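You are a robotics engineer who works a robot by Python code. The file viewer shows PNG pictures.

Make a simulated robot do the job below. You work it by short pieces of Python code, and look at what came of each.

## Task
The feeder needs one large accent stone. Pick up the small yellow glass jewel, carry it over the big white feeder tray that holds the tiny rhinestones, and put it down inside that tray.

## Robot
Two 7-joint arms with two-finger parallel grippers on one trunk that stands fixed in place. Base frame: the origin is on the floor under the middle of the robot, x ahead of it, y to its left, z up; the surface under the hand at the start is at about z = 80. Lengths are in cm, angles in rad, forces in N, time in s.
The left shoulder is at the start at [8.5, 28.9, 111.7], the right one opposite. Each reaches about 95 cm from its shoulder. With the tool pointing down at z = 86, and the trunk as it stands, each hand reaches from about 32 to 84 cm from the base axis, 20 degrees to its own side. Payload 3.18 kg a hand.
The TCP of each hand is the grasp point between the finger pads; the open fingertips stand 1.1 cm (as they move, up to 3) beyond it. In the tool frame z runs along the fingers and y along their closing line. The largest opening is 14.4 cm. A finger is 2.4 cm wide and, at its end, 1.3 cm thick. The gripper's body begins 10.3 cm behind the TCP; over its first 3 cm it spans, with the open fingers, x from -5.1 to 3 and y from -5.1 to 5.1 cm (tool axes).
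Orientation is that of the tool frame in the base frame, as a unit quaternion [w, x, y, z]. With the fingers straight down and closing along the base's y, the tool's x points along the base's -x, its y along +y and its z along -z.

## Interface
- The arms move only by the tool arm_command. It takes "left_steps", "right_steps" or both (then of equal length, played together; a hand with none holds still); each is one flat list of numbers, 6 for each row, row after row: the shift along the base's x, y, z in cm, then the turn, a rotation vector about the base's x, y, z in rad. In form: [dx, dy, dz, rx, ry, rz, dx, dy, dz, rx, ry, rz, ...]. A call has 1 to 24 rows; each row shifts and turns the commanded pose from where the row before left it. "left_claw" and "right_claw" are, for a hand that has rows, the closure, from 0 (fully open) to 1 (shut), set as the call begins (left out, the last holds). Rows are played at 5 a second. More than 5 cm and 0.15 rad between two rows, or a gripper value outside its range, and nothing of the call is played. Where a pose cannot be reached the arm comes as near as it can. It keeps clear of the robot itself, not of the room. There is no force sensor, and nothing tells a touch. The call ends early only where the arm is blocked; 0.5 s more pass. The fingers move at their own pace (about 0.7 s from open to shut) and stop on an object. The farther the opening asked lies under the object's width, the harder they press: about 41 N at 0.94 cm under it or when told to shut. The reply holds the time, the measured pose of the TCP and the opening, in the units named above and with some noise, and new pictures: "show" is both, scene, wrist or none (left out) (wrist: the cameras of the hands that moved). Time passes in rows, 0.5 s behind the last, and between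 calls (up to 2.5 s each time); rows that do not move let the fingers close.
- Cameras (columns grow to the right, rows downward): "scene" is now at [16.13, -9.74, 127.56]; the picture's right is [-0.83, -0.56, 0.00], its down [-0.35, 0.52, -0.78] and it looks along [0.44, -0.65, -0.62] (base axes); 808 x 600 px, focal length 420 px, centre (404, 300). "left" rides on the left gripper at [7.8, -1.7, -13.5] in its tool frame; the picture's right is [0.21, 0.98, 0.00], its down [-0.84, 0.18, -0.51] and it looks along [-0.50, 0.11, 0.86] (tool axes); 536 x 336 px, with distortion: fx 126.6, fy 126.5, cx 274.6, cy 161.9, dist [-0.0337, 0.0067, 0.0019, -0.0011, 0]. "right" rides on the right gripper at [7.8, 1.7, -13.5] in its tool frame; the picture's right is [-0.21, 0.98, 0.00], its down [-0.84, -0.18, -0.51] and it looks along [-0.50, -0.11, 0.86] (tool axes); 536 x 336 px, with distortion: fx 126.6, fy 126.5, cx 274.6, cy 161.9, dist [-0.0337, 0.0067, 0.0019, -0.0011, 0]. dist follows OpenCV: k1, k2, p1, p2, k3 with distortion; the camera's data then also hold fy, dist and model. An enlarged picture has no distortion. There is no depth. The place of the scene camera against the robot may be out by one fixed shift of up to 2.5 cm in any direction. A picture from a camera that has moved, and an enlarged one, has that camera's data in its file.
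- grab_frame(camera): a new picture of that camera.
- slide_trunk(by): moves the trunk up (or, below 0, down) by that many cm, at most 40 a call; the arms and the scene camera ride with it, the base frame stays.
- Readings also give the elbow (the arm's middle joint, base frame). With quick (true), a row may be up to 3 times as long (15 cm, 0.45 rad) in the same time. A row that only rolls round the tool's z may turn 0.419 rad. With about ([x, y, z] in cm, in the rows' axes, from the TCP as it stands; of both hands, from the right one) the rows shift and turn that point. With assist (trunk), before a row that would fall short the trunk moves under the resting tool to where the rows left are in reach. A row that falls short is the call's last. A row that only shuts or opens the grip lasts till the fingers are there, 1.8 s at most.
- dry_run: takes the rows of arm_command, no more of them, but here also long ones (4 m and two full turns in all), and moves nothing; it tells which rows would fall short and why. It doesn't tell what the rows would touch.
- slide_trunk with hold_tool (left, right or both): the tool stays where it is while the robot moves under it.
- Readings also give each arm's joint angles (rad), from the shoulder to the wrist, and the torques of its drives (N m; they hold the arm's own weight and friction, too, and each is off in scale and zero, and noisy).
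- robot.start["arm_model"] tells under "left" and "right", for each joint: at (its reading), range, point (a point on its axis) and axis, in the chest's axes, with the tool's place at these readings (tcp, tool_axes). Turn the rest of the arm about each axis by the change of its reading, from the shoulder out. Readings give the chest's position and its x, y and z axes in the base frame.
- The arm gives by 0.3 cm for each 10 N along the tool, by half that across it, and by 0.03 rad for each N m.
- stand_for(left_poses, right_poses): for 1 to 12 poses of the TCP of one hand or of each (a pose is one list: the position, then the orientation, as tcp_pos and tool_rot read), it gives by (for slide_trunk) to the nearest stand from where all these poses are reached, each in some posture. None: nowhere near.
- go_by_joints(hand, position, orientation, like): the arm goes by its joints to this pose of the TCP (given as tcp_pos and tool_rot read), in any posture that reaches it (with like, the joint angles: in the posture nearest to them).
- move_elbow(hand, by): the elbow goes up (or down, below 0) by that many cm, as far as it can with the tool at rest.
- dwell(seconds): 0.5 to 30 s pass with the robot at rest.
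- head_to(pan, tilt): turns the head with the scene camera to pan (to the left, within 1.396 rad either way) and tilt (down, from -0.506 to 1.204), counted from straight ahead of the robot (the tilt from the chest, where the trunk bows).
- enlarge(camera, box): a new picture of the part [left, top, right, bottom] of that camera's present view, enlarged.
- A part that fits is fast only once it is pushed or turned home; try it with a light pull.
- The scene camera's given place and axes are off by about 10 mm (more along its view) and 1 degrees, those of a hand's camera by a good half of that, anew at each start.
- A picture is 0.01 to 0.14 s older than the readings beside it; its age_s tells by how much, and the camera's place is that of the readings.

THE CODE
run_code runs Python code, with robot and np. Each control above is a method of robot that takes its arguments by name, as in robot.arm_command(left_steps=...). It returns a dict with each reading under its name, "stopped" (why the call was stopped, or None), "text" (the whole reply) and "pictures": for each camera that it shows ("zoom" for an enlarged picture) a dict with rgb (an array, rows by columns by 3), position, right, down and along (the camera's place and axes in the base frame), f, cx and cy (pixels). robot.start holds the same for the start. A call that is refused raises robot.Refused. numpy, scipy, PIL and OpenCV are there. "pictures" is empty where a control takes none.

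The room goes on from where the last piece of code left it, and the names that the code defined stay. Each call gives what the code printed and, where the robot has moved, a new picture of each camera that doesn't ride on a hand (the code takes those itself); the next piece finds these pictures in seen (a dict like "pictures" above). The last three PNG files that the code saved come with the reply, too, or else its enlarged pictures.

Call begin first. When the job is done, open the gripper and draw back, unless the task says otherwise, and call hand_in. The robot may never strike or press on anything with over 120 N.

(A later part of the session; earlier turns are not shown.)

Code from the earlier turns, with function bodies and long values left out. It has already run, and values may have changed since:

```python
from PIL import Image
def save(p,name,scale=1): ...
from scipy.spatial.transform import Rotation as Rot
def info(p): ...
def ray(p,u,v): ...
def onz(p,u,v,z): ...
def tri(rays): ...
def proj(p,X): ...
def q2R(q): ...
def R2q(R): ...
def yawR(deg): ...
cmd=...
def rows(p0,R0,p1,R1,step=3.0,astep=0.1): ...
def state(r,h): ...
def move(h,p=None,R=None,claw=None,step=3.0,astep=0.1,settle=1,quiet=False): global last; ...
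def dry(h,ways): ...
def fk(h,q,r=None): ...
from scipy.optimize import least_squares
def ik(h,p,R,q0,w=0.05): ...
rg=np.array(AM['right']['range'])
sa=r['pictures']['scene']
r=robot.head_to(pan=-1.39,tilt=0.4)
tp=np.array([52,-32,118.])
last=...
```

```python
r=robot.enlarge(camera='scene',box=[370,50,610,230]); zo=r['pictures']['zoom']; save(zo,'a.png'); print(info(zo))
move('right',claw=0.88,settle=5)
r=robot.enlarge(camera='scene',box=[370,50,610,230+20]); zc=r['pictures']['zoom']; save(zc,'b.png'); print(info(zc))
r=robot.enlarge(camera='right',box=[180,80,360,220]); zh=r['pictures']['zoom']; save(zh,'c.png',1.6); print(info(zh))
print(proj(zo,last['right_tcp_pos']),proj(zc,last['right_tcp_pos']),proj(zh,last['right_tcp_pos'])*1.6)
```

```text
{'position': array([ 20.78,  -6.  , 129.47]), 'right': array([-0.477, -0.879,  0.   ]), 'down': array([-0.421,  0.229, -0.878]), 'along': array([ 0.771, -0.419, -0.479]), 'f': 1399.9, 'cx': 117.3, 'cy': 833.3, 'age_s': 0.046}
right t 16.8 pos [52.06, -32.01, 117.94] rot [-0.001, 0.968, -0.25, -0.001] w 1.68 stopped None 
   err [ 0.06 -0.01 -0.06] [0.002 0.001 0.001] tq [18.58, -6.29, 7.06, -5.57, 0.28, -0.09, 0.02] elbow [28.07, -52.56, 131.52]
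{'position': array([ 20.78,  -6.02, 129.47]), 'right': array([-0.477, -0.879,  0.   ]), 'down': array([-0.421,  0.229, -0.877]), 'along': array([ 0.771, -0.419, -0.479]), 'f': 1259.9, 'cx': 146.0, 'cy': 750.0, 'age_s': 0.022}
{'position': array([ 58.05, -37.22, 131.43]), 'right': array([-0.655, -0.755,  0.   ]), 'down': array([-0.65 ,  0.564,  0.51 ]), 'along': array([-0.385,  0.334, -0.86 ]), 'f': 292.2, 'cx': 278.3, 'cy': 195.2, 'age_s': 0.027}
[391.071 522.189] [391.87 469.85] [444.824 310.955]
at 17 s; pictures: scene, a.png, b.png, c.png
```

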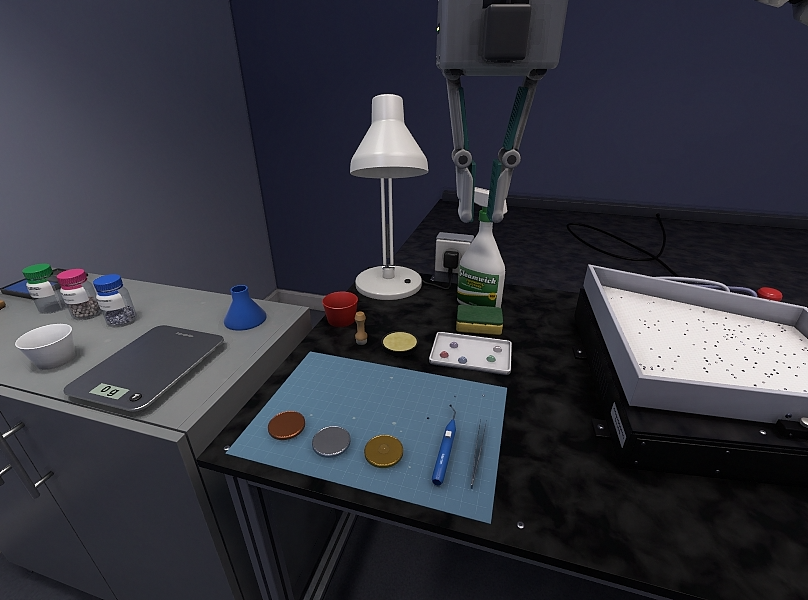

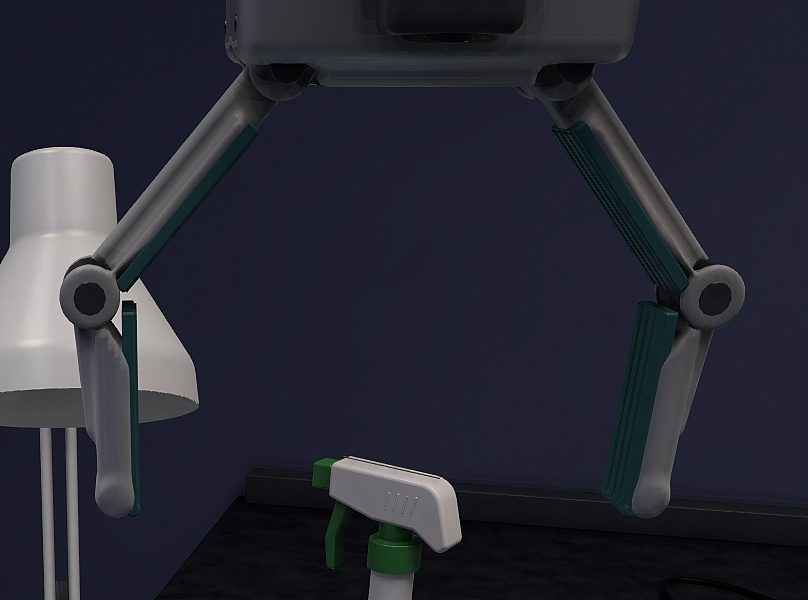

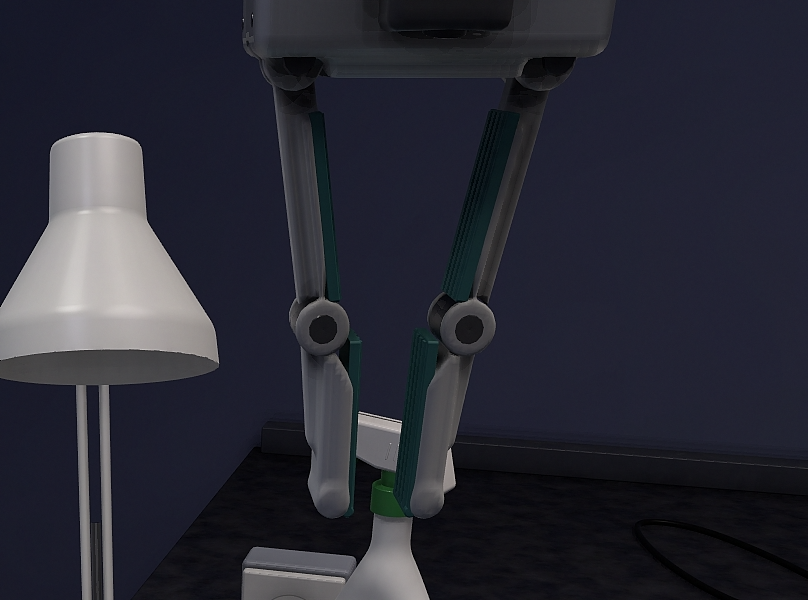

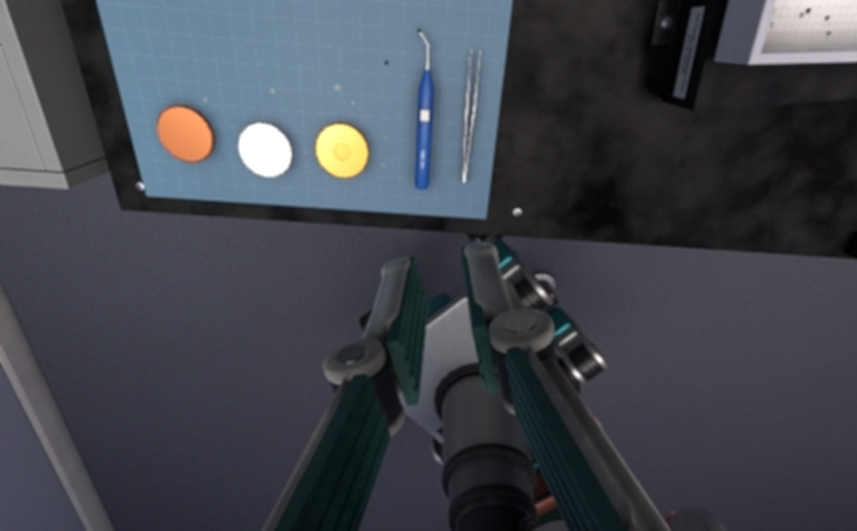

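```python
robot.head_to(pan=-0.5,tilt=0.85)
move('right',[57.8,-22.7,100],claw=0.76,settle=3)
def look(h,X,half=32,name=None,scale=1.5):
    p=robot.grab_frame(camera=h)['pictures'][h]
    u,v=proj(p,X); H,W=p['rgb'].shape[:2]
    hw=half*W/H
    box=[int(max(0,u-hw)),int(max(0,v-half)),int(min(W,u+hw)),int(min(H,v+half))]
    z=robot.enlarge(camera=h,box=box)['pictures']['zoom']
    if name: save(z,name,scale)
    return z
J=np.array([57.8,-22.7,80.5])
v1=look('right',J,28,'a.png'); print(info(v1))
move('right',[57.8,-22.7,90],settle=3)
v2=look('right',J,28,'b.png'); print(info(v2))
v2s=look('scene',J+[0,0,3],60,'c.png',1); print(info(v2s))
```

```text
right t 20.5 pos [57.93, -22.75, 99.94] rot [-0.001, 0.968, -0.25, -0.001] w 3.48 stopped None 
   err [ 0.13 -0.05 -0.06] [0.002 0.001 0.001] tq [23.48, -1.97, 8.95, -3.62, 0.32, -0.01, 0.04] elbow [37.02, -49.06, 122.29]
{'position': array([ 63.81, -27.88, 113.35]), 'right': array([-0.655, -0.755,  0.   ]), 'down': array([-0.65 ,  0.564,  0.51 ]), 'along': array([-0.385,  0.334, -0.86 ]), 'f': 734.1, 'cx': 267.9, 'cy': 395.0, 'age_s': 0.023}
right t 22.0 pos [57.69, -22.67, 90.03] rot [-0.001, 0.968, -0.25, -0.001] w 3.48 stopped None 
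   err [-0.11  0.03  0.03] [0.002 0.001 0.001] tq [24.07, -1.11, 9.44, -1.74, 0.36, -0.01, -0.07] elbow [38.11, -49.94, 117.32]
{'position': array([ 63.67, -28.04, 103.46]), 'right': array([-0.656, -0.755,  0.   ]), 'down': array([-0.649,  0.564,  0.51 ]), 'along': array([-0.385,  0.335, -0.86 ]), 'f': 738.7, 'cx': 277.1, 'cy': 325.1, 'age_s': 0.03}
{'position': array([ 18.81,  -4.99, 125.47]), 'right': array([-0.477, -0.879,  0.   ]), 'down': array([-0.661,  0.359, -0.659]), 'along': array([ 0.579, -0.315, -0.752]), 'f': 2094.7, 'cx': 513.7, 'cy': 459.6, 'age_s': 0.025}
at 22 s; pictures: scene, a.png, b.png, c.png
```

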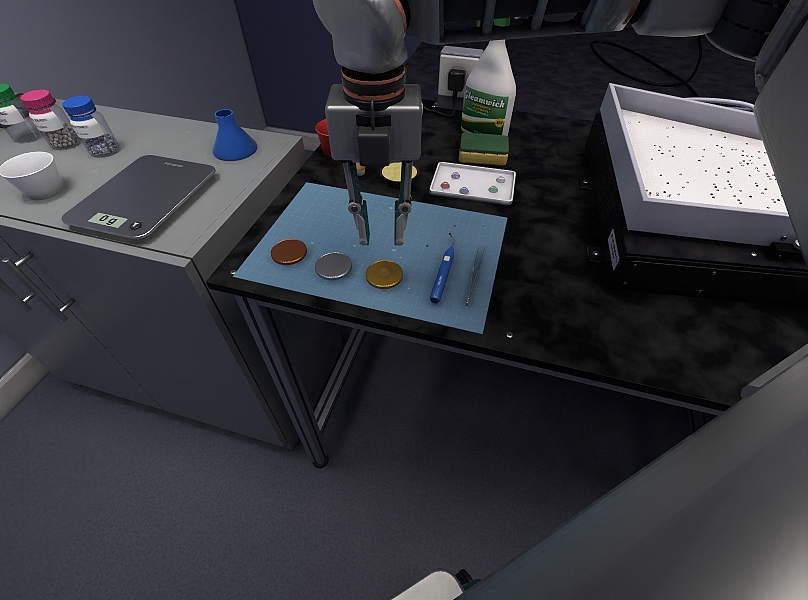

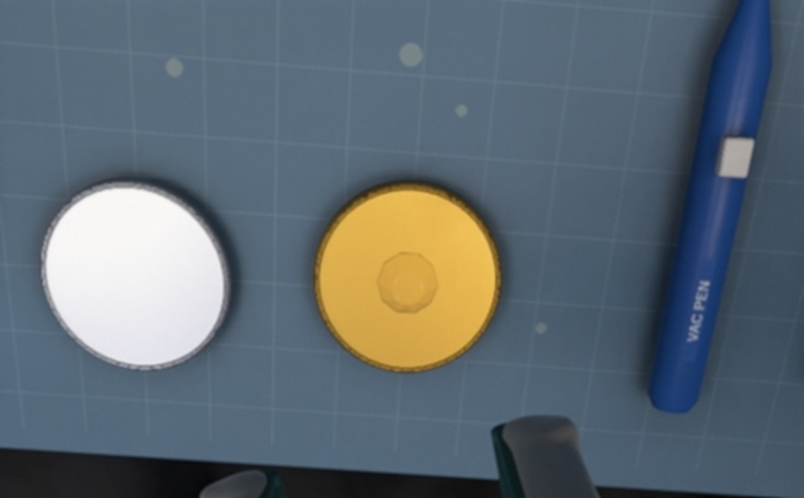

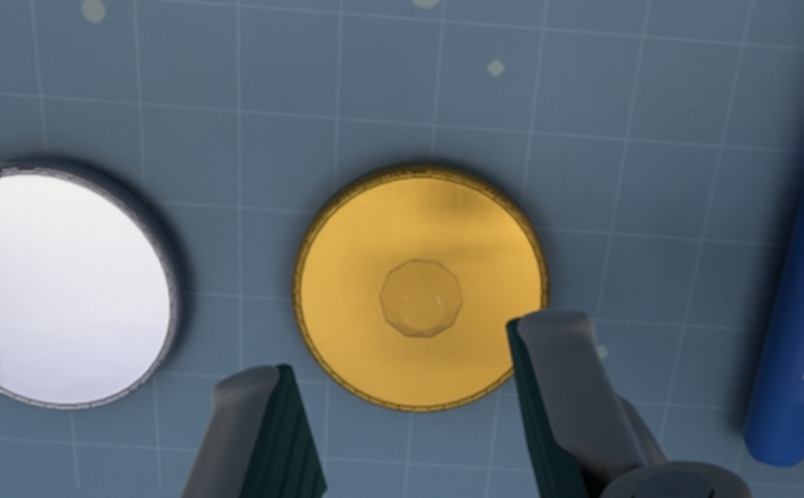

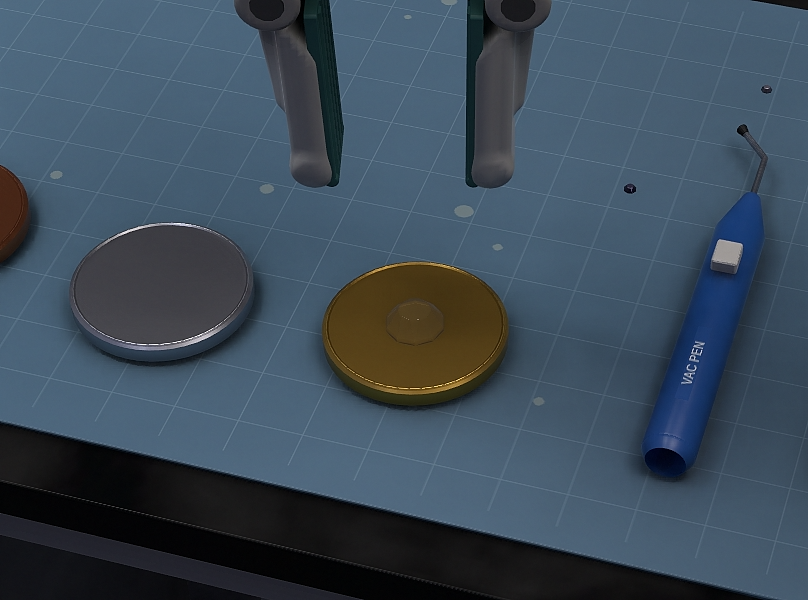

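```python
views=[]
def snap(half=42):
    r0=robot.grab_frame(camera='right')
    z=look('right',J+[1,-1,0],half)
    views.append((z,np.array(r0['right_tcp_pos']),q2R(r0['right_tool_rot'])))
    return z
for p,yw in [([57.8,-22.7,90],151),([57.8,-22.7,90],91),([57.8,-22.7,96],91),([63,-26,94],151),([52,-19,92],151),([57.8,-22.7,90],211),([57.8,-22.7,96],271),([57.8,-22.7,90],271),([57.8,-22.7,90],320)]:
    move('right',p,yawR(yw),settle=3,astep=0.14,quiet=True); print(last['right_tcp_pos'],last['right_joint angles'],last['stopped'])
    snap()
ims=[v[0]['rgb'] for v in views]; print([i.shape for i in ims])
M=Image.new('RGB',(536*3,340*3))
for i,im in enumerate(ims): M.paste(Image.fromarray(im),(536*(i%3),340*(i//3)))
M.save('m.png')
move('right',[57.8,-22.7,90],yawR(235),astep=0.14,quiet=True)
move('right',[57.8,-22.7,90],yawR(151),astep=0.14,settle=2)
```

```text
[57.68, -22.68, 90.07] [1.96, 0.698, -1.768, 1.751, -1.974, 1.794, 0.974] None
Traceback (most recent call last):
  File "code13", line 10, in <module>
    snap()
    ~~~~^^
  File "code13", line 6, in snap
    views.append((z,np.array(r0['right_tcp_pos']),q2R(r0['right_tool_rot'])))
                             ~~^^^^^^^^^^^^^^^^^
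KeyError: 'right_tcp_pos'
at 23 s; pictures: scene, 056_zoom.png
```

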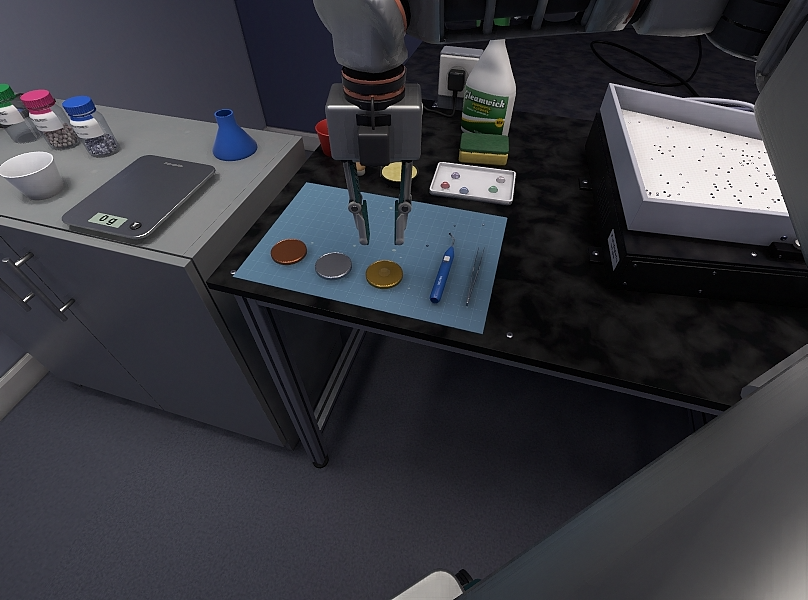

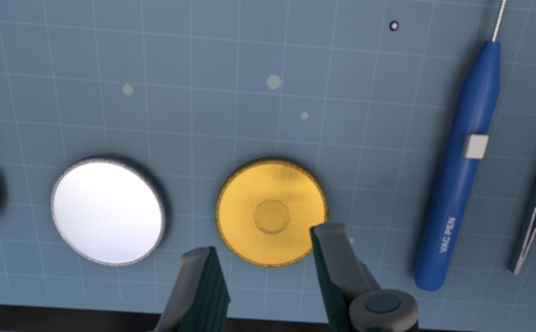

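```python
views=[]
def snap(half=42):
    z=look('right',J+[1,-1,0],half)
    views.append((z,np.array(last['right_tcp_pos']),q2R(last['right_tool_rot'])))
    return z
for p,yw in [([57.8,-22.7,90],151),([57.8,-22.7,90],91),([57.8,-22.7,96],91),([63,-26,94],151),([52,-19,92],151),([57.8,-22.7,90],211),([57.8,-22.7,96],271),([57.8,-22.7,90],271),([57.8,-22.7,90],320)]:
    move('right',p,yawR(yw),settle=3,astep=0.14,quiet=True); print(last['right_tcp_pos'],last['right_joint angles'],last['stopped'])
    snap()
ims=[v[0]['rgb'] for v in views]; print([i.shape for i in ims])
M=Image.new('RGB',(536*3,340*3))
for i,im in enumerate(ims): M.paste(Image.fromarray(im),(536*(i%3),340*(i//3)))
M.save('m.png')
move('right',[57.8,-22.7,90],yawR(235),astep=0.14,quiet=True)
move('right',[57.8,-22.7,90],yawR(151),astep=0.14,settle=2)
```

```text
[57.68, -22.68, 90.07] [1.96, 0.698, -1.768, 1.751, -1.974, 1.794, 0.974] None
[57.71, -22.63, 90.07] [1.873, 0.709, -1.651, 1.752, -2.077, 1.888, 1.988] None
[57.75, -22.78, 96.13] [1.983, 0.696, -1.635, 1.721, -2.033, 1.995, 1.918] None
[63.09, -26.01, 94.09] [2.016, 0.66, -1.778, 1.517, -1.951, 1.88, 0.737] None
[51.99, -18.9, 92.0] [1.977, 0.686, -1.71, 1.932, -1.972, 1.838, 1.155] None
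[57.64, -22.65, 90.02] [2.014, 0.682, -1.85, 1.749, -1.911, 1.728, -0.051] None
[57.7, -22.62, 95.87] [2.164, 0.667, -1.894, 1.723, -1.803, 1.775, -1.152] None
[57.64, -22.65, 89.72] [2.058, 0.677, -1.909, 1.756, -1.857, 1.67, -1.075] None
[57.89, -22.73, 90.08] [2.122, 0.66, -1.984, 1.754, -1.787, 1.613, -1.923] None
[(332, 536, 3), (332, 536, 3), (332, 536, 3), (332, 536, 3), (332, 536, 3), (332, 536, 3), (332, 536, 3), (332, 536, 3), (332, 536, 3)]
right t 44.9 pos [57.84, -22.68, 90.08] rot [-0.002, 0.968, -0.253, 0.001] w 3.48 stopped None 
   err [0.04 0.02 0.08] [ 0.003 -0.003 -0.005] tq [23.4, -1.03, 9.7, -2.18, 0.24, 0.01, -0.02] elbow [38.0, -49.83, 117.38]
at 45 s; pictures: scene, m.png
```

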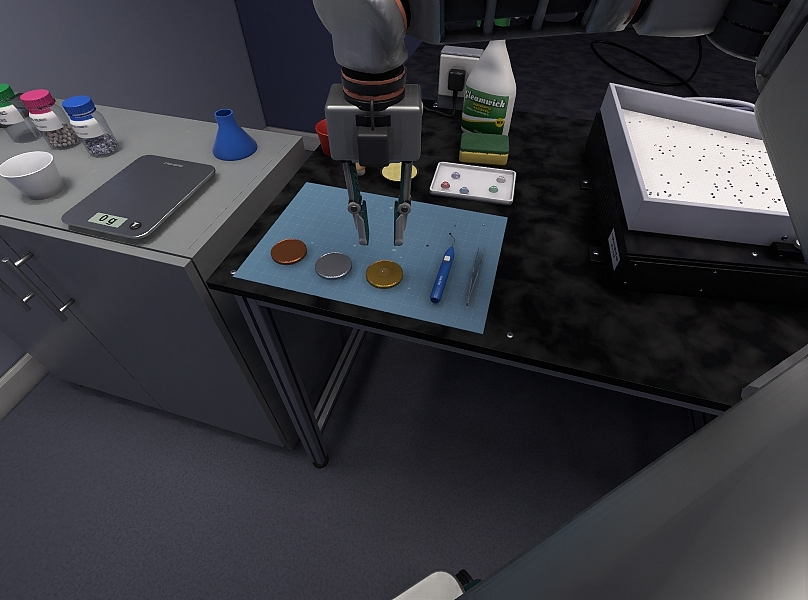

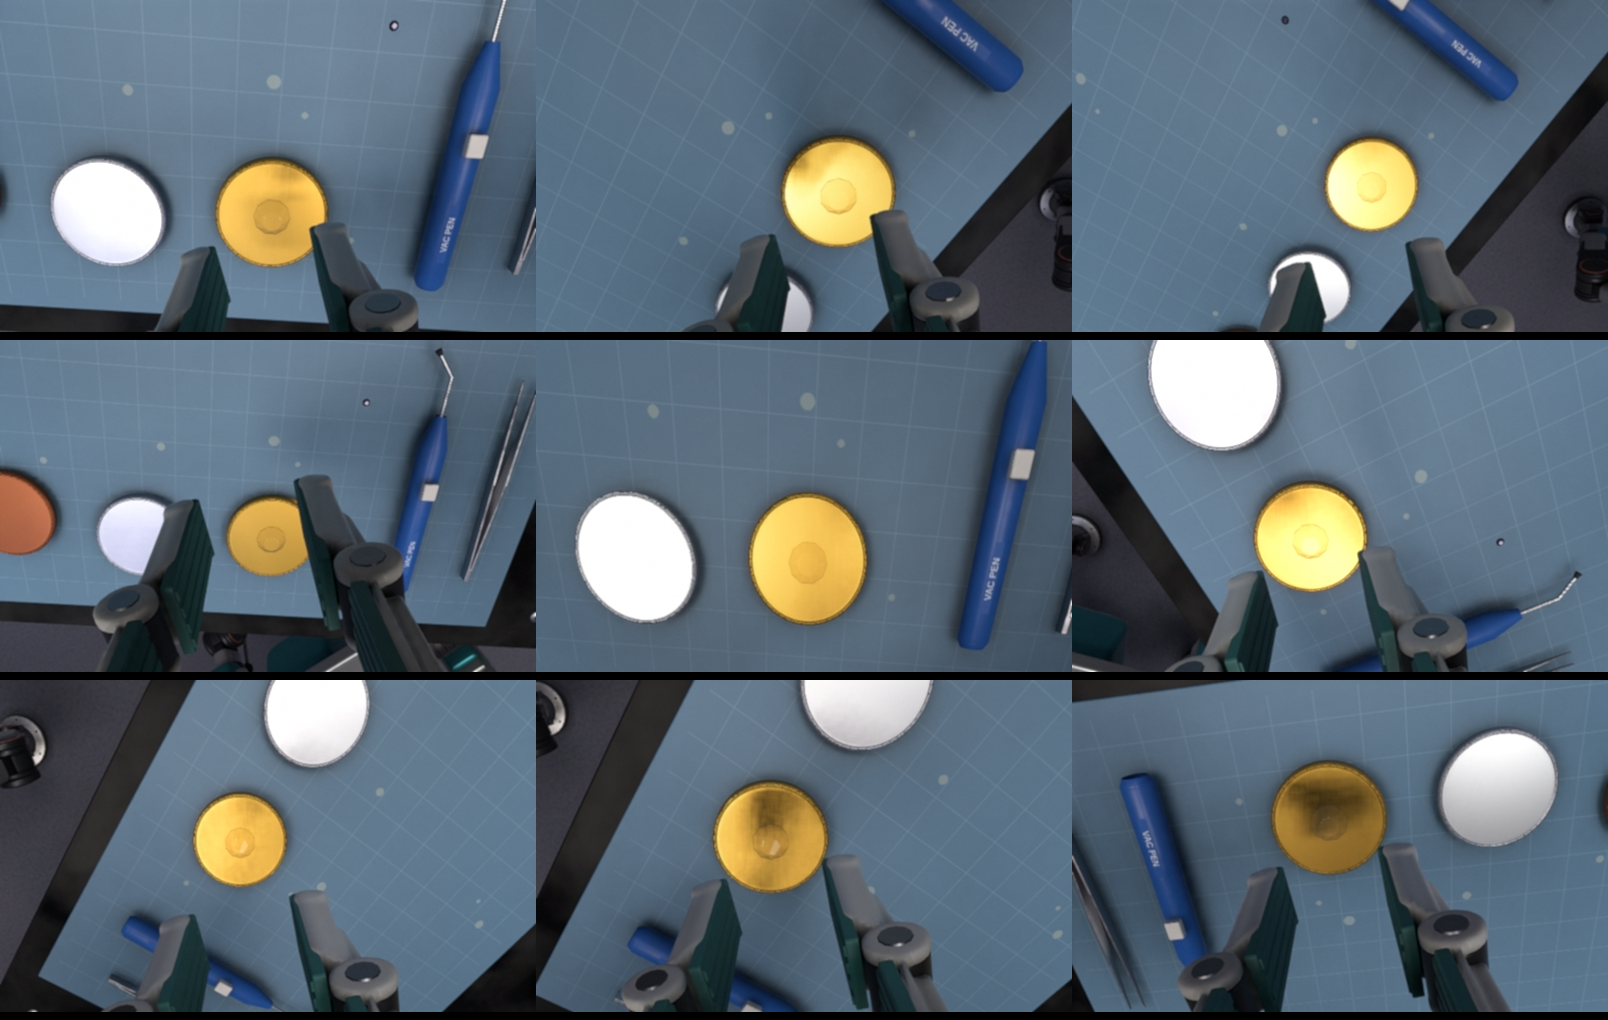

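```python
obs={ # mosaic pixels
'A':{0:(273.5,81.5),1:(728,128),2:(1282,130),3:(274,441),4:(808,401.5),5:(1420.5,476.5),6:(321.5,887),8:(1349,920)},
'B':{0:(304.5,115.5),1:(768.5,116),2:(1314.5,120.5),3:(297.5,464),4:(841,443.5),5:(1406,516),6:(295,888),8:(1318,903)},
'C':{1:(912,133.5),2:(1431,136),4:(891.5,597),6:(186,883),8:(1239,801.5)},
'D':{0:(127.5,90),1:(683,241),2:(1243,226.5),3:(160.5,446.5),4:(653.5,411),6:(380,792),7:(943.5,779.5)},
'J':{0:(271.5,216),1:(838,195),2:(1371.5,187),3:(271,539),4:(807.5,562.5),5:(1310,540),6:(240,842),7:(770,840),8:(1329,821)}}
def refine(im,u,v,R=9):
    g=im.astype(float)[:,:,0]-0.5*im.astype(float)[:,:,2]
    y,x=np.mgrid[:g.shape[0],:g.shape[1]]; m=(x-u)**2+(y-v)**2<R*R
    ring=((x-u)**2+(y-v)**2<(R+3)**2)&~m
    w=np.clip(g-np.median(g[ring]),0,None)*m; w=w*(w>0.4*w.max())
    return (w*x).sum()/w.sum()+.5,(w*y).sum()/w.sum()+.5
O=[]
for n,d in obs.items():
    for i,(u,v) in d.items():
        u-=536*(i%3);v-=340*(i//3)
        if n!='J':
            u2,v2_=refine(views[i][0]['rgb'],u,v)
            if np.hypot(u2-u,v2_-v)<2: u,v=u2,v2_
        O.append((n,i,u,v))
names=list(obs)
def corr(p,Rt,c):
    q=dict(p); Rm=Rt.as_matrix(); D=Rm@Rot.from_rotvec(c[3:6]).as_matrix()@Rm.T
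    q['position']=np.array(p['position'])+Rm@c[:3]
    for k in('right','down','along'): q[k]=D@np.array(p[k])
    return q
def res(x):
    out=[]
    for n,i,u,v in O:
        X=x[6+3*names.index(n):][:3]
        out+=list(proj(corr(views[i][0],views[i][2],x[:6]),X)-[u,v])
    return np.r_[out,x[:3]/0.5,x[3:6]/0.01]
x0=np.r_[np.zeros(6),np.concatenate([onz(views[[o for o in O if o[0]==n][0][1]][0],*[o for o in O if o[0]==n][0][2:],80) for n in names])]
o=least_squares(res,x0); CAL=o.x[:6]
print('cal',CAL,'rms',np.sqrt(np.mean(o.fun[:-6]**2)))
cov=np.linalg.inv(o.jac.T@o.jac)*np.mean(o.fun**2); sd=np.sqrt(np.diag(cov)); print(sd[:6])
for k,n in enumerate(names): print(n,o.x[6+3*k:9+3*k],sd[6+3*k:9+3*k])
PTS={n:o.x[6+3*k:9+3*k] for k,n in enumerate(names)}
print(np.round(o.fun[:-6].reshape(-1,2),1).tolist())
```

```text
cal [ 0.492  0.251 -0.012  0.005 -0.012  0.004] rms 1.5192263249927223
[0.114 0.113 0.732 0.004 0.004 0.004]
A [ 61.736 -26.629  80.351] [0.035 0.035 0.742]
B [ 59.789 -26.747  80.256] [0.033 0.032 0.742]
C [ 53.442 -24.682  80.342] [0.038 0.038 0.752]
D [ 65.758 -21.525  80.208] [0.043 0.044 0.745]
J [ 57.312 -22.606  80.867] [0.026 0.026 0.743]
[[-1.7, -1.2], [2.6, -0.7], [-1.9, 0.8], [0.7, 1.5], [0.5, -0.9], [-0.1, 0.7], [1.4, -0.9], [-1.0, -0.5], [-2.3, -1.6], [2.4, -0.4], [-2.2, 1.1], [-0.2, 0.5], [-0.1, -0.4], [-0.7, -0.9], [-2.4, 4.8], [-0.3, -1.4], [2.2, -0.4], [-2.2, 0.9], [0.6, 0.3], [1.8, -1.2], [-0.8, 0.2], [-2.2, -1.2], [3.6, -1.6], [-0.8, 0.1], [0.7, 0.8], [-0.4, 0.8], [1.7, -1.9], [0.2, 2.8], [-1.8, -1.2], [3.0, -0.3], [-1.8, 0.7], [0.1, -0.5], [0.4, 1.4], [-0.5, -0.5], [1.5, -1.7], [0.5, 3.6], [-0.6, -0.7]]
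at 45 s; pictures: none, as the robot has not moved
```

```python
J=PTS['J'].copy()
move('right',[J[0],J[1],86.8],step=1.5,settle=3)
def cp(p): return corr(p,q2R(last['right_tool_rot']),CAL)
v3=cp(look('right',J,22,'a.png',2)); print(info(v3))
v3s=look('scene',J+[0,0,1.5],36,'c.png',1); print(info(v3s))
print(proj(v3,J)*2,proj(v3s,J))
```

```text
right t 46.2 pos [57.28, -22.71, 86.8] rot [-0.002, 0.967, -0.253, 0.001] w 3.48 stopped None 
   err [-0.032 -0.104  0.   ] [ 0.003 -0.003 -0.006] tq [22.53, -1.41, 9.5, -1.43, 0.19, -0.18, -0.04] elbow [38.06, -50.24, 115.66]
{'position': array([ 63.486, -28.26 , 100.251]), 'right': array([-0.662, -0.75 , -0.008]), 'down': array([-0.643,  0.562,  0.52 ]), 'along': array([-0.385,  0.349, -0.854]), 'f': 946.6, 'cx': 268.2, 'cy': 316.0, 'age_s': 0.035}
{'position': array([ 18.87,  -4.99, 125.4 ]), 'right': array([-0.477, -0.879,  0.   ]), 'down': array([-0.661,  0.359, -0.659]), 'along': array([ 0.579, -0.315, -0.752]), 'f': 3498.3, 'cx': 574.8, 'cy': 499.9, 'age_s': 0.031}
[536.306 366.298] [411.16  364.677]
at 46 s; pictures: scene, a.png, c.png
```

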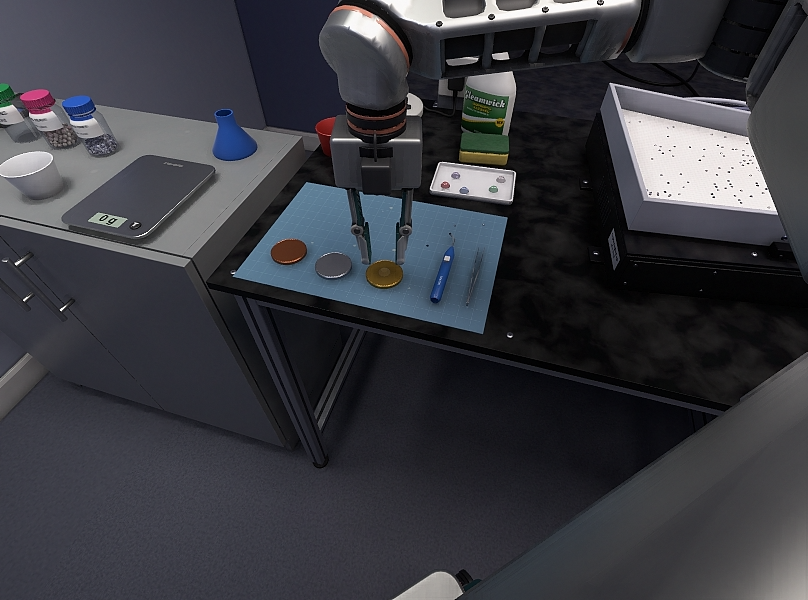

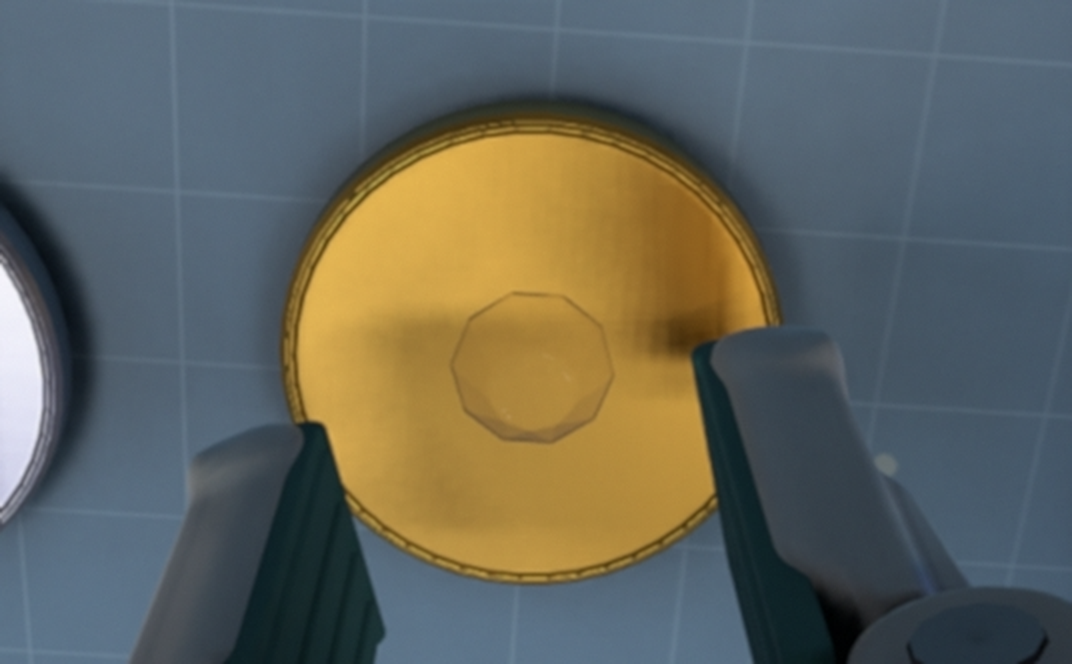

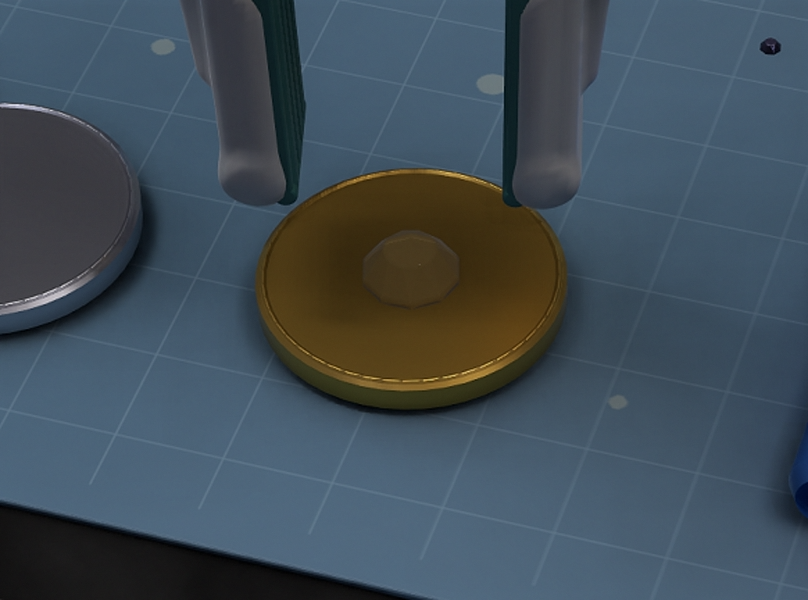

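```python
V=np.array([onz(v3,u/2,v/2,80.85) for u,v in [(514,292),(563,294),(602,325),(613,372),(594,419),(551,443),(503,440),(464,410),(451,364),(470,317)]])
c=V.mean(0); d=V-c; ang=np.degrees(np.arctan2(d[:,1],d[:,0]))
print(c,np.linalg.norm(d,axis=1),ang,ang%36)
Rt=q2R(last['right_tool_rot']);Pt=np.array(last['right_tcp_pos'])
print('closing line azimuth',np.degrees(np.arctan2(*Rt.apply([0,1,0])[1::-1])))
def intool(p,u,v,Rt,Pt):
    o,dd=ray(p,u,v); return Rt.inv().apply(o-Pt),Rt.inv().apply(dd)
for u,v in[(324,424),(693,348)]:
    o_,d_=intool(v3,u/2,v/2,Rt,Pt)
    print([ (o_+d_*(z-o_[2])/d_[2]).round(2).tolist() for z in(2.4,2.6,2.8,3.0,3.2)])
D=np.array([onz(v3,u/2,v/2,80.85) for u,v in [(282,355),(780,335),(535,118),(530,584)]]);print(D,np.linalg.norm(D[0]-D[1]),np.linalg.norm(D[2]-D[3]))
print('jewel in tool',Rt.inv().apply(c-Pt))
```

```text
[ 57.315 -22.554  80.85 ] [0.915 0.932 0.918 0.892 0.921 0.932 0.935 0.918 0.902 0.909] [ -28.871  -62.246  -97.279 -133.911 -172.875  151.501  117.634   81.866
   45.337    6.981] [ 7.129  9.754 10.721 10.089  7.125  7.501  9.634  9.866  9.337  6.981]
closing line azimuth -119.32362458296149
[[1.31, -1.78, 2.4], [1.22, -1.82, 2.6], [1.14, -1.86, 2.8], [1.05, -1.91, 3.0], [0.96, -1.95, 3.2]]
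[[1.34, 1.67, 2.4], [1.26, 1.67, 2.6], [1.17, 1.66, 2.8], [1.08, 1.66, 3.0], [1.0, 1.66, 3.2]]
[[ 59.257 -20.583  80.85 ]
 [ 55.827 -24.853  80.85 ]
 [ 59.384 -24.418  80.85 ]
 [ 55.276 -20.711  80.85 ]] 5.477265744765588 5.533034366599402
jewel in tool [-0.051 -0.127  5.951]
at 46 s; pictures: none, as the robot has not moved
```

```python
move('right',[57.33,-22.57,85.3],yawR(153),claw=0.82,step=0.7,settle=3)
move('right',[57.33,-22.57,84.3],step=0.4,settle=3)
v4=cp(look('right',J,22,'a.png',2))
v4s=look('scene',J+[0,0,1],36,'c.png',1)
```

```text
right t 47.5 pos [57.17, -22.51, 85.37] rot [-0.002, 0.972, -0.236, 0.0] w 2.6 stopped None 
   err [-0.16  0.06  0.07] [ 0.004 -0.001 -0.005] tq [23.03, -0.54, 9.8, -0.68, 0.24, -0.15, 0.01] elbow [37.65, -50.21, 114.7]
right t 48.8 pos [57.24, -22.65, 84.43] rot [-0.002, 0.972, -0.236, 0.0] w 2.56 stopped None 
   err [-0.09 -0.08  0.13] [ 0.004 -0.001 -0.005] tq [23.26, -0.98, 9.44, -0.48, 0.25, -0.07, 0.07] elbow [38.36, -50.07, 114.49]
at 49 s; pictures: scene, a.png, c.png
```

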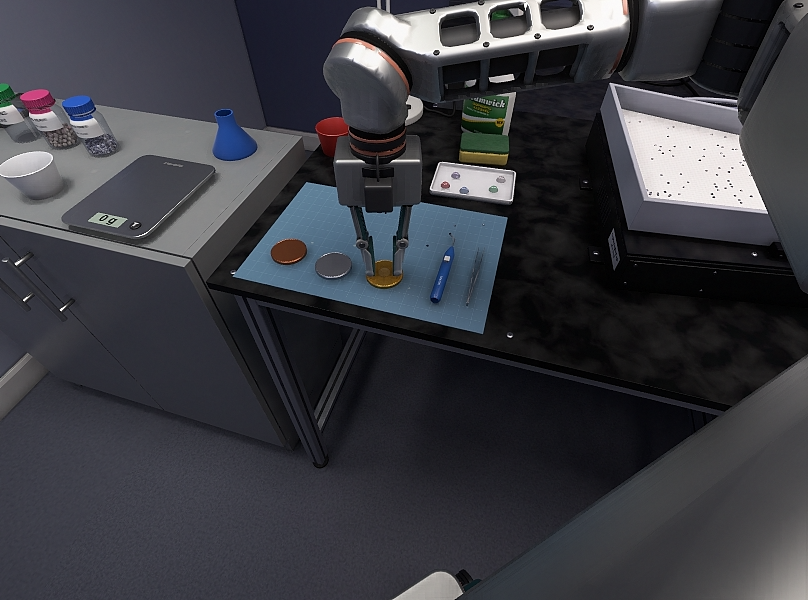

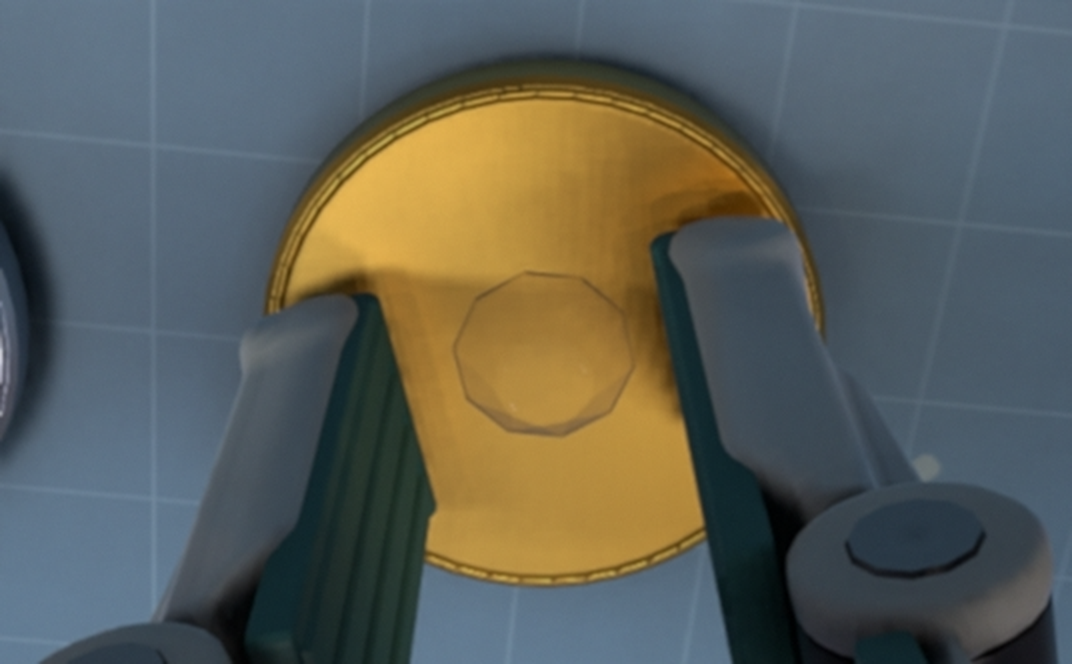

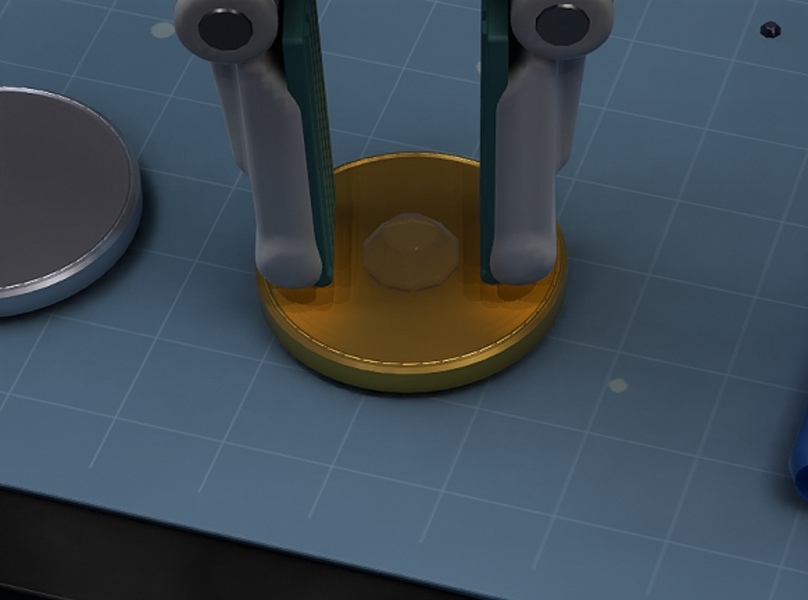

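```python
def fz(r,h='right'):
    # vertical-force signature: lever of each joint for a vertical force
    q=np.array(r[h+'_joint angles']); P=fk(h,q,r)[0]
    return np.array([(fk(h,q+1e-4*np.eye(7)[i],r)[0]-P)[2]/1e-4/100 for i in range(7)])
Jz=fz(last); print(Jz)
base=np.mean([move('right',settle=0,quiet=True)['right_joint torques'] for _ in range(3)],0); print(base,last['right_tcp_pos'])
for z in (84.15,84.0,83.85,83.7,83.6):
    move('right',[57.32,-22.59,z],settle=2,quiet=True)
    tq=np.array(last['right_joint torques'])
    F=-(tq-base)@Jz/(Jz@Jz)
    print(z,last['right_tcp_pos'],tq,'F up ~',round(F,1))
    if F>4 or last['right_tcp_pos'][2]-z>0.27: break
v4=cp(look('right',J,22,'a.png',2))
v4s=look('scene',J+[0,0,1],36,'c.png',1)
```

```text
[ 0.488  0.007  0.363 -0.025 -0.    -0.001  0.   ]
[23.397 -0.633  9.363 -0.8    0.26  -0.037 -0.02 ] [57.23, -22.66, 84.42]
84.15 [57.25, -22.52, 84.08] [22.7  -1.35  9.59 -1.29  0.17 -0.15  0.01] F up ~ 0.7
84.0 [57.32, -22.58, 84.05] [22.9  -1.42  9.21 -0.84  0.31 -0.13  0.  ] F up ~ 0.8
83.85 [57.29, -22.63, 83.92] [22.76 -1.51  9.13 -0.79  0.16 -0.1   0.01] F up ~ 1.1
83.7 [57.29, -22.63, 83.92] [20.41 -2.07  7.77  0.51  0.71  0.02 -0.03] F up ~ 5.6
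at 53 s; pictures: scene, a.png, c.png
```

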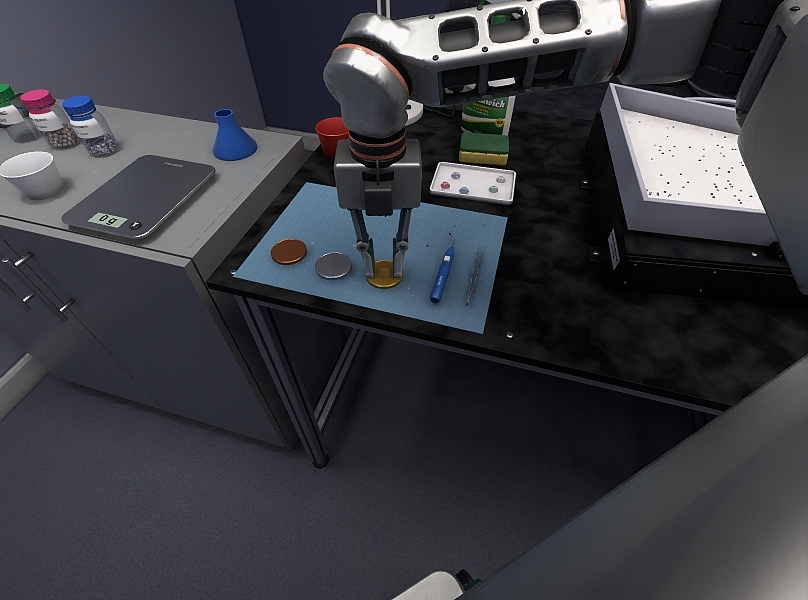

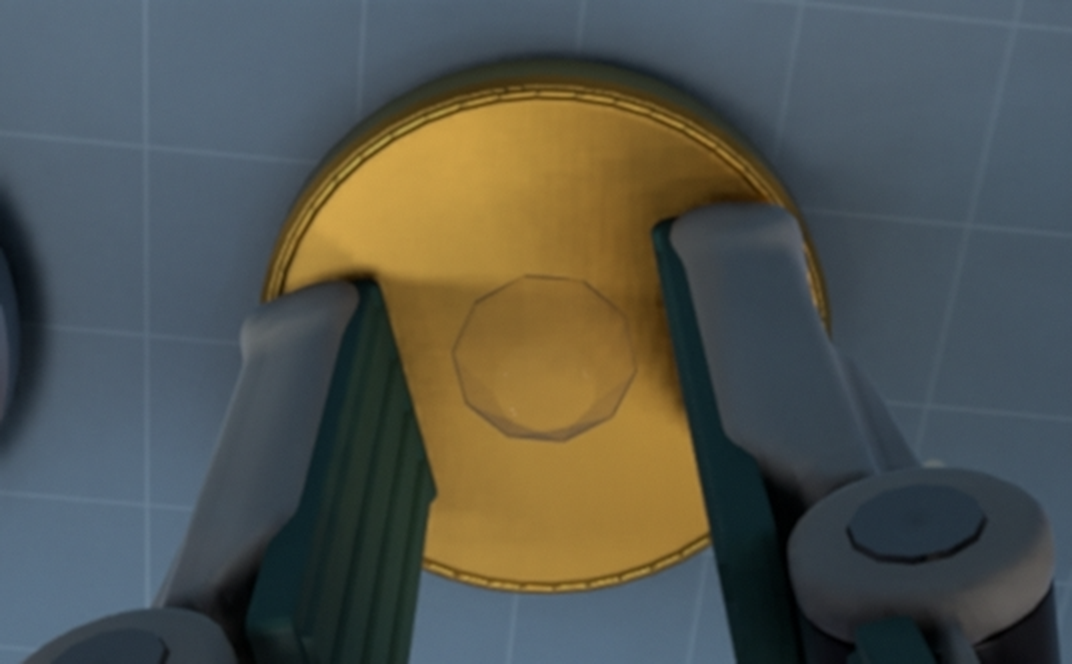

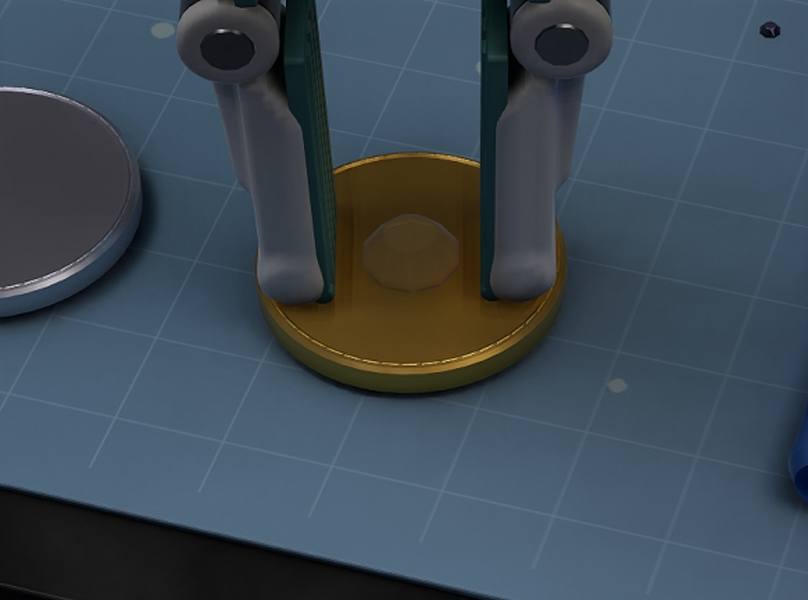

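```python
move('right',[57.32,-22.59,83.76],settle=1)
move('right',claw=0.915,settle=5)
v4=cp(look('right',J,22,'a.png',2))
v4s=look('scene',J+[0,0,1],36,'c.png',1)
```

```text
right t 53.0 pos [57.29, -22.62, 83.91] rot [0.0, 0.972, -0.234, 0.0] w 2.57 stopped None 
   err [-0.03 -0.03  0.15] [-0.    -0.    -0.001] tq [21.88, -1.18, 8.5, -0.88, 0.38, -0.19, -0.04] elbow [38.23, -50.11, 114.19]
right t 54.6 pos [57.29, -22.61, 83.97] rot [0.0, 0.972, -0.234, 0.001] w 1.38 stopped None 
   err [-0.03 -0.02  0.21] [-0.    -0.002 -0.001] tq [21.52, -1.07, 8.58, -0.54, 0.2, -0.18, -0.01] elbow [38.23, -50.11, 114.19]
at 55 s; pictures: scene, a.png, c.png
```

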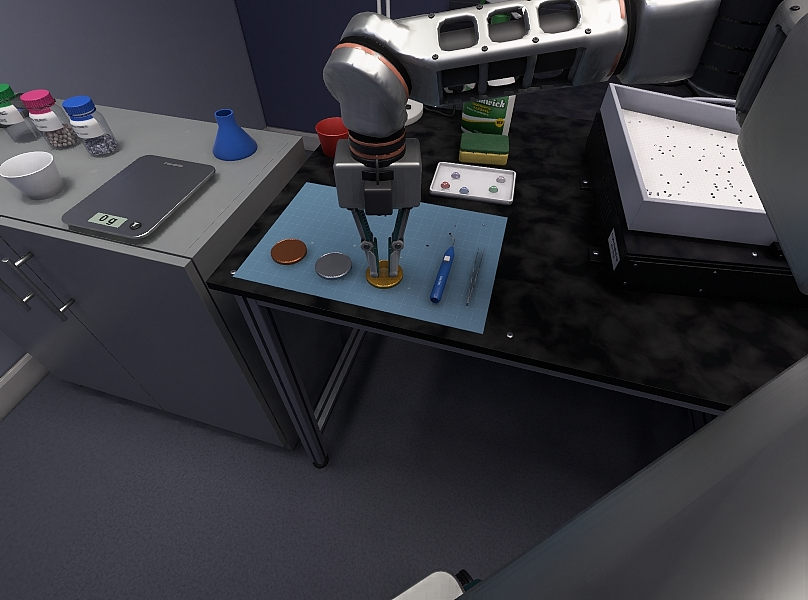

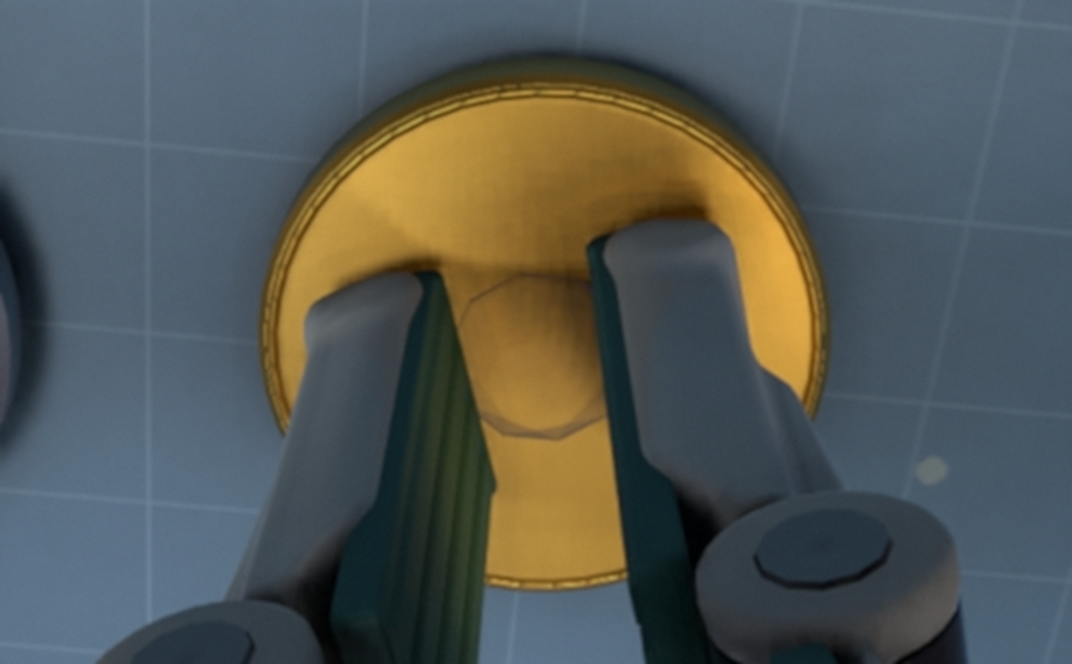

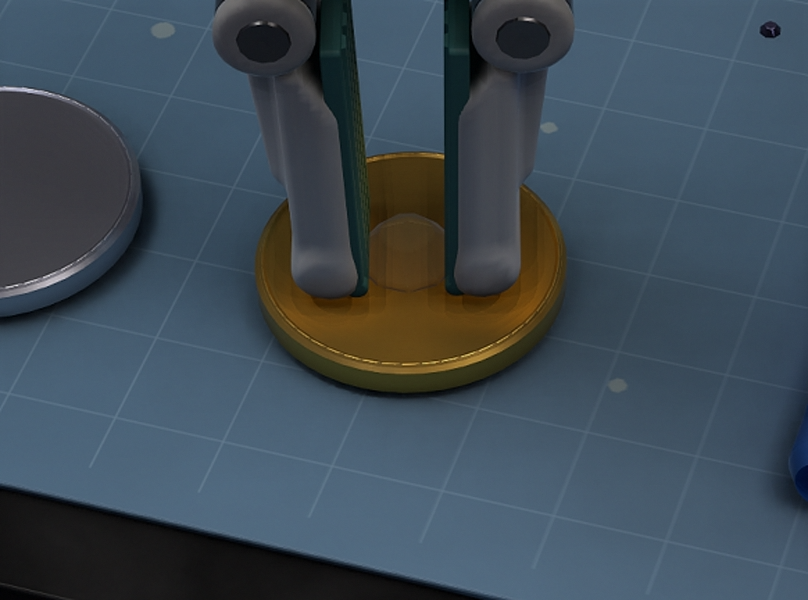

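```python
move('right',[57.32,-22.59,85.0],step=0.2,settle=2)
v4=cp(look('right',J,22,'a.png',2))
v4s=look('scene',J+[0,0,1],36,'c.png',1)
```

```text
right t 56.5 pos [57.23, -22.57, 85.13] rot [0.0, 0.972, -0.234, 0.0] w 1.15 stopped None 
   err [-0.09  0.02  0.13] [-0.    -0.    -0.001] tq [24.0, -1.43, 9.37, -0.88, 0.28, -0.04, -0.04] elbow [38.09, -50.32, 114.61]
at 57 s; pictures: scene, a.png, c.png
```

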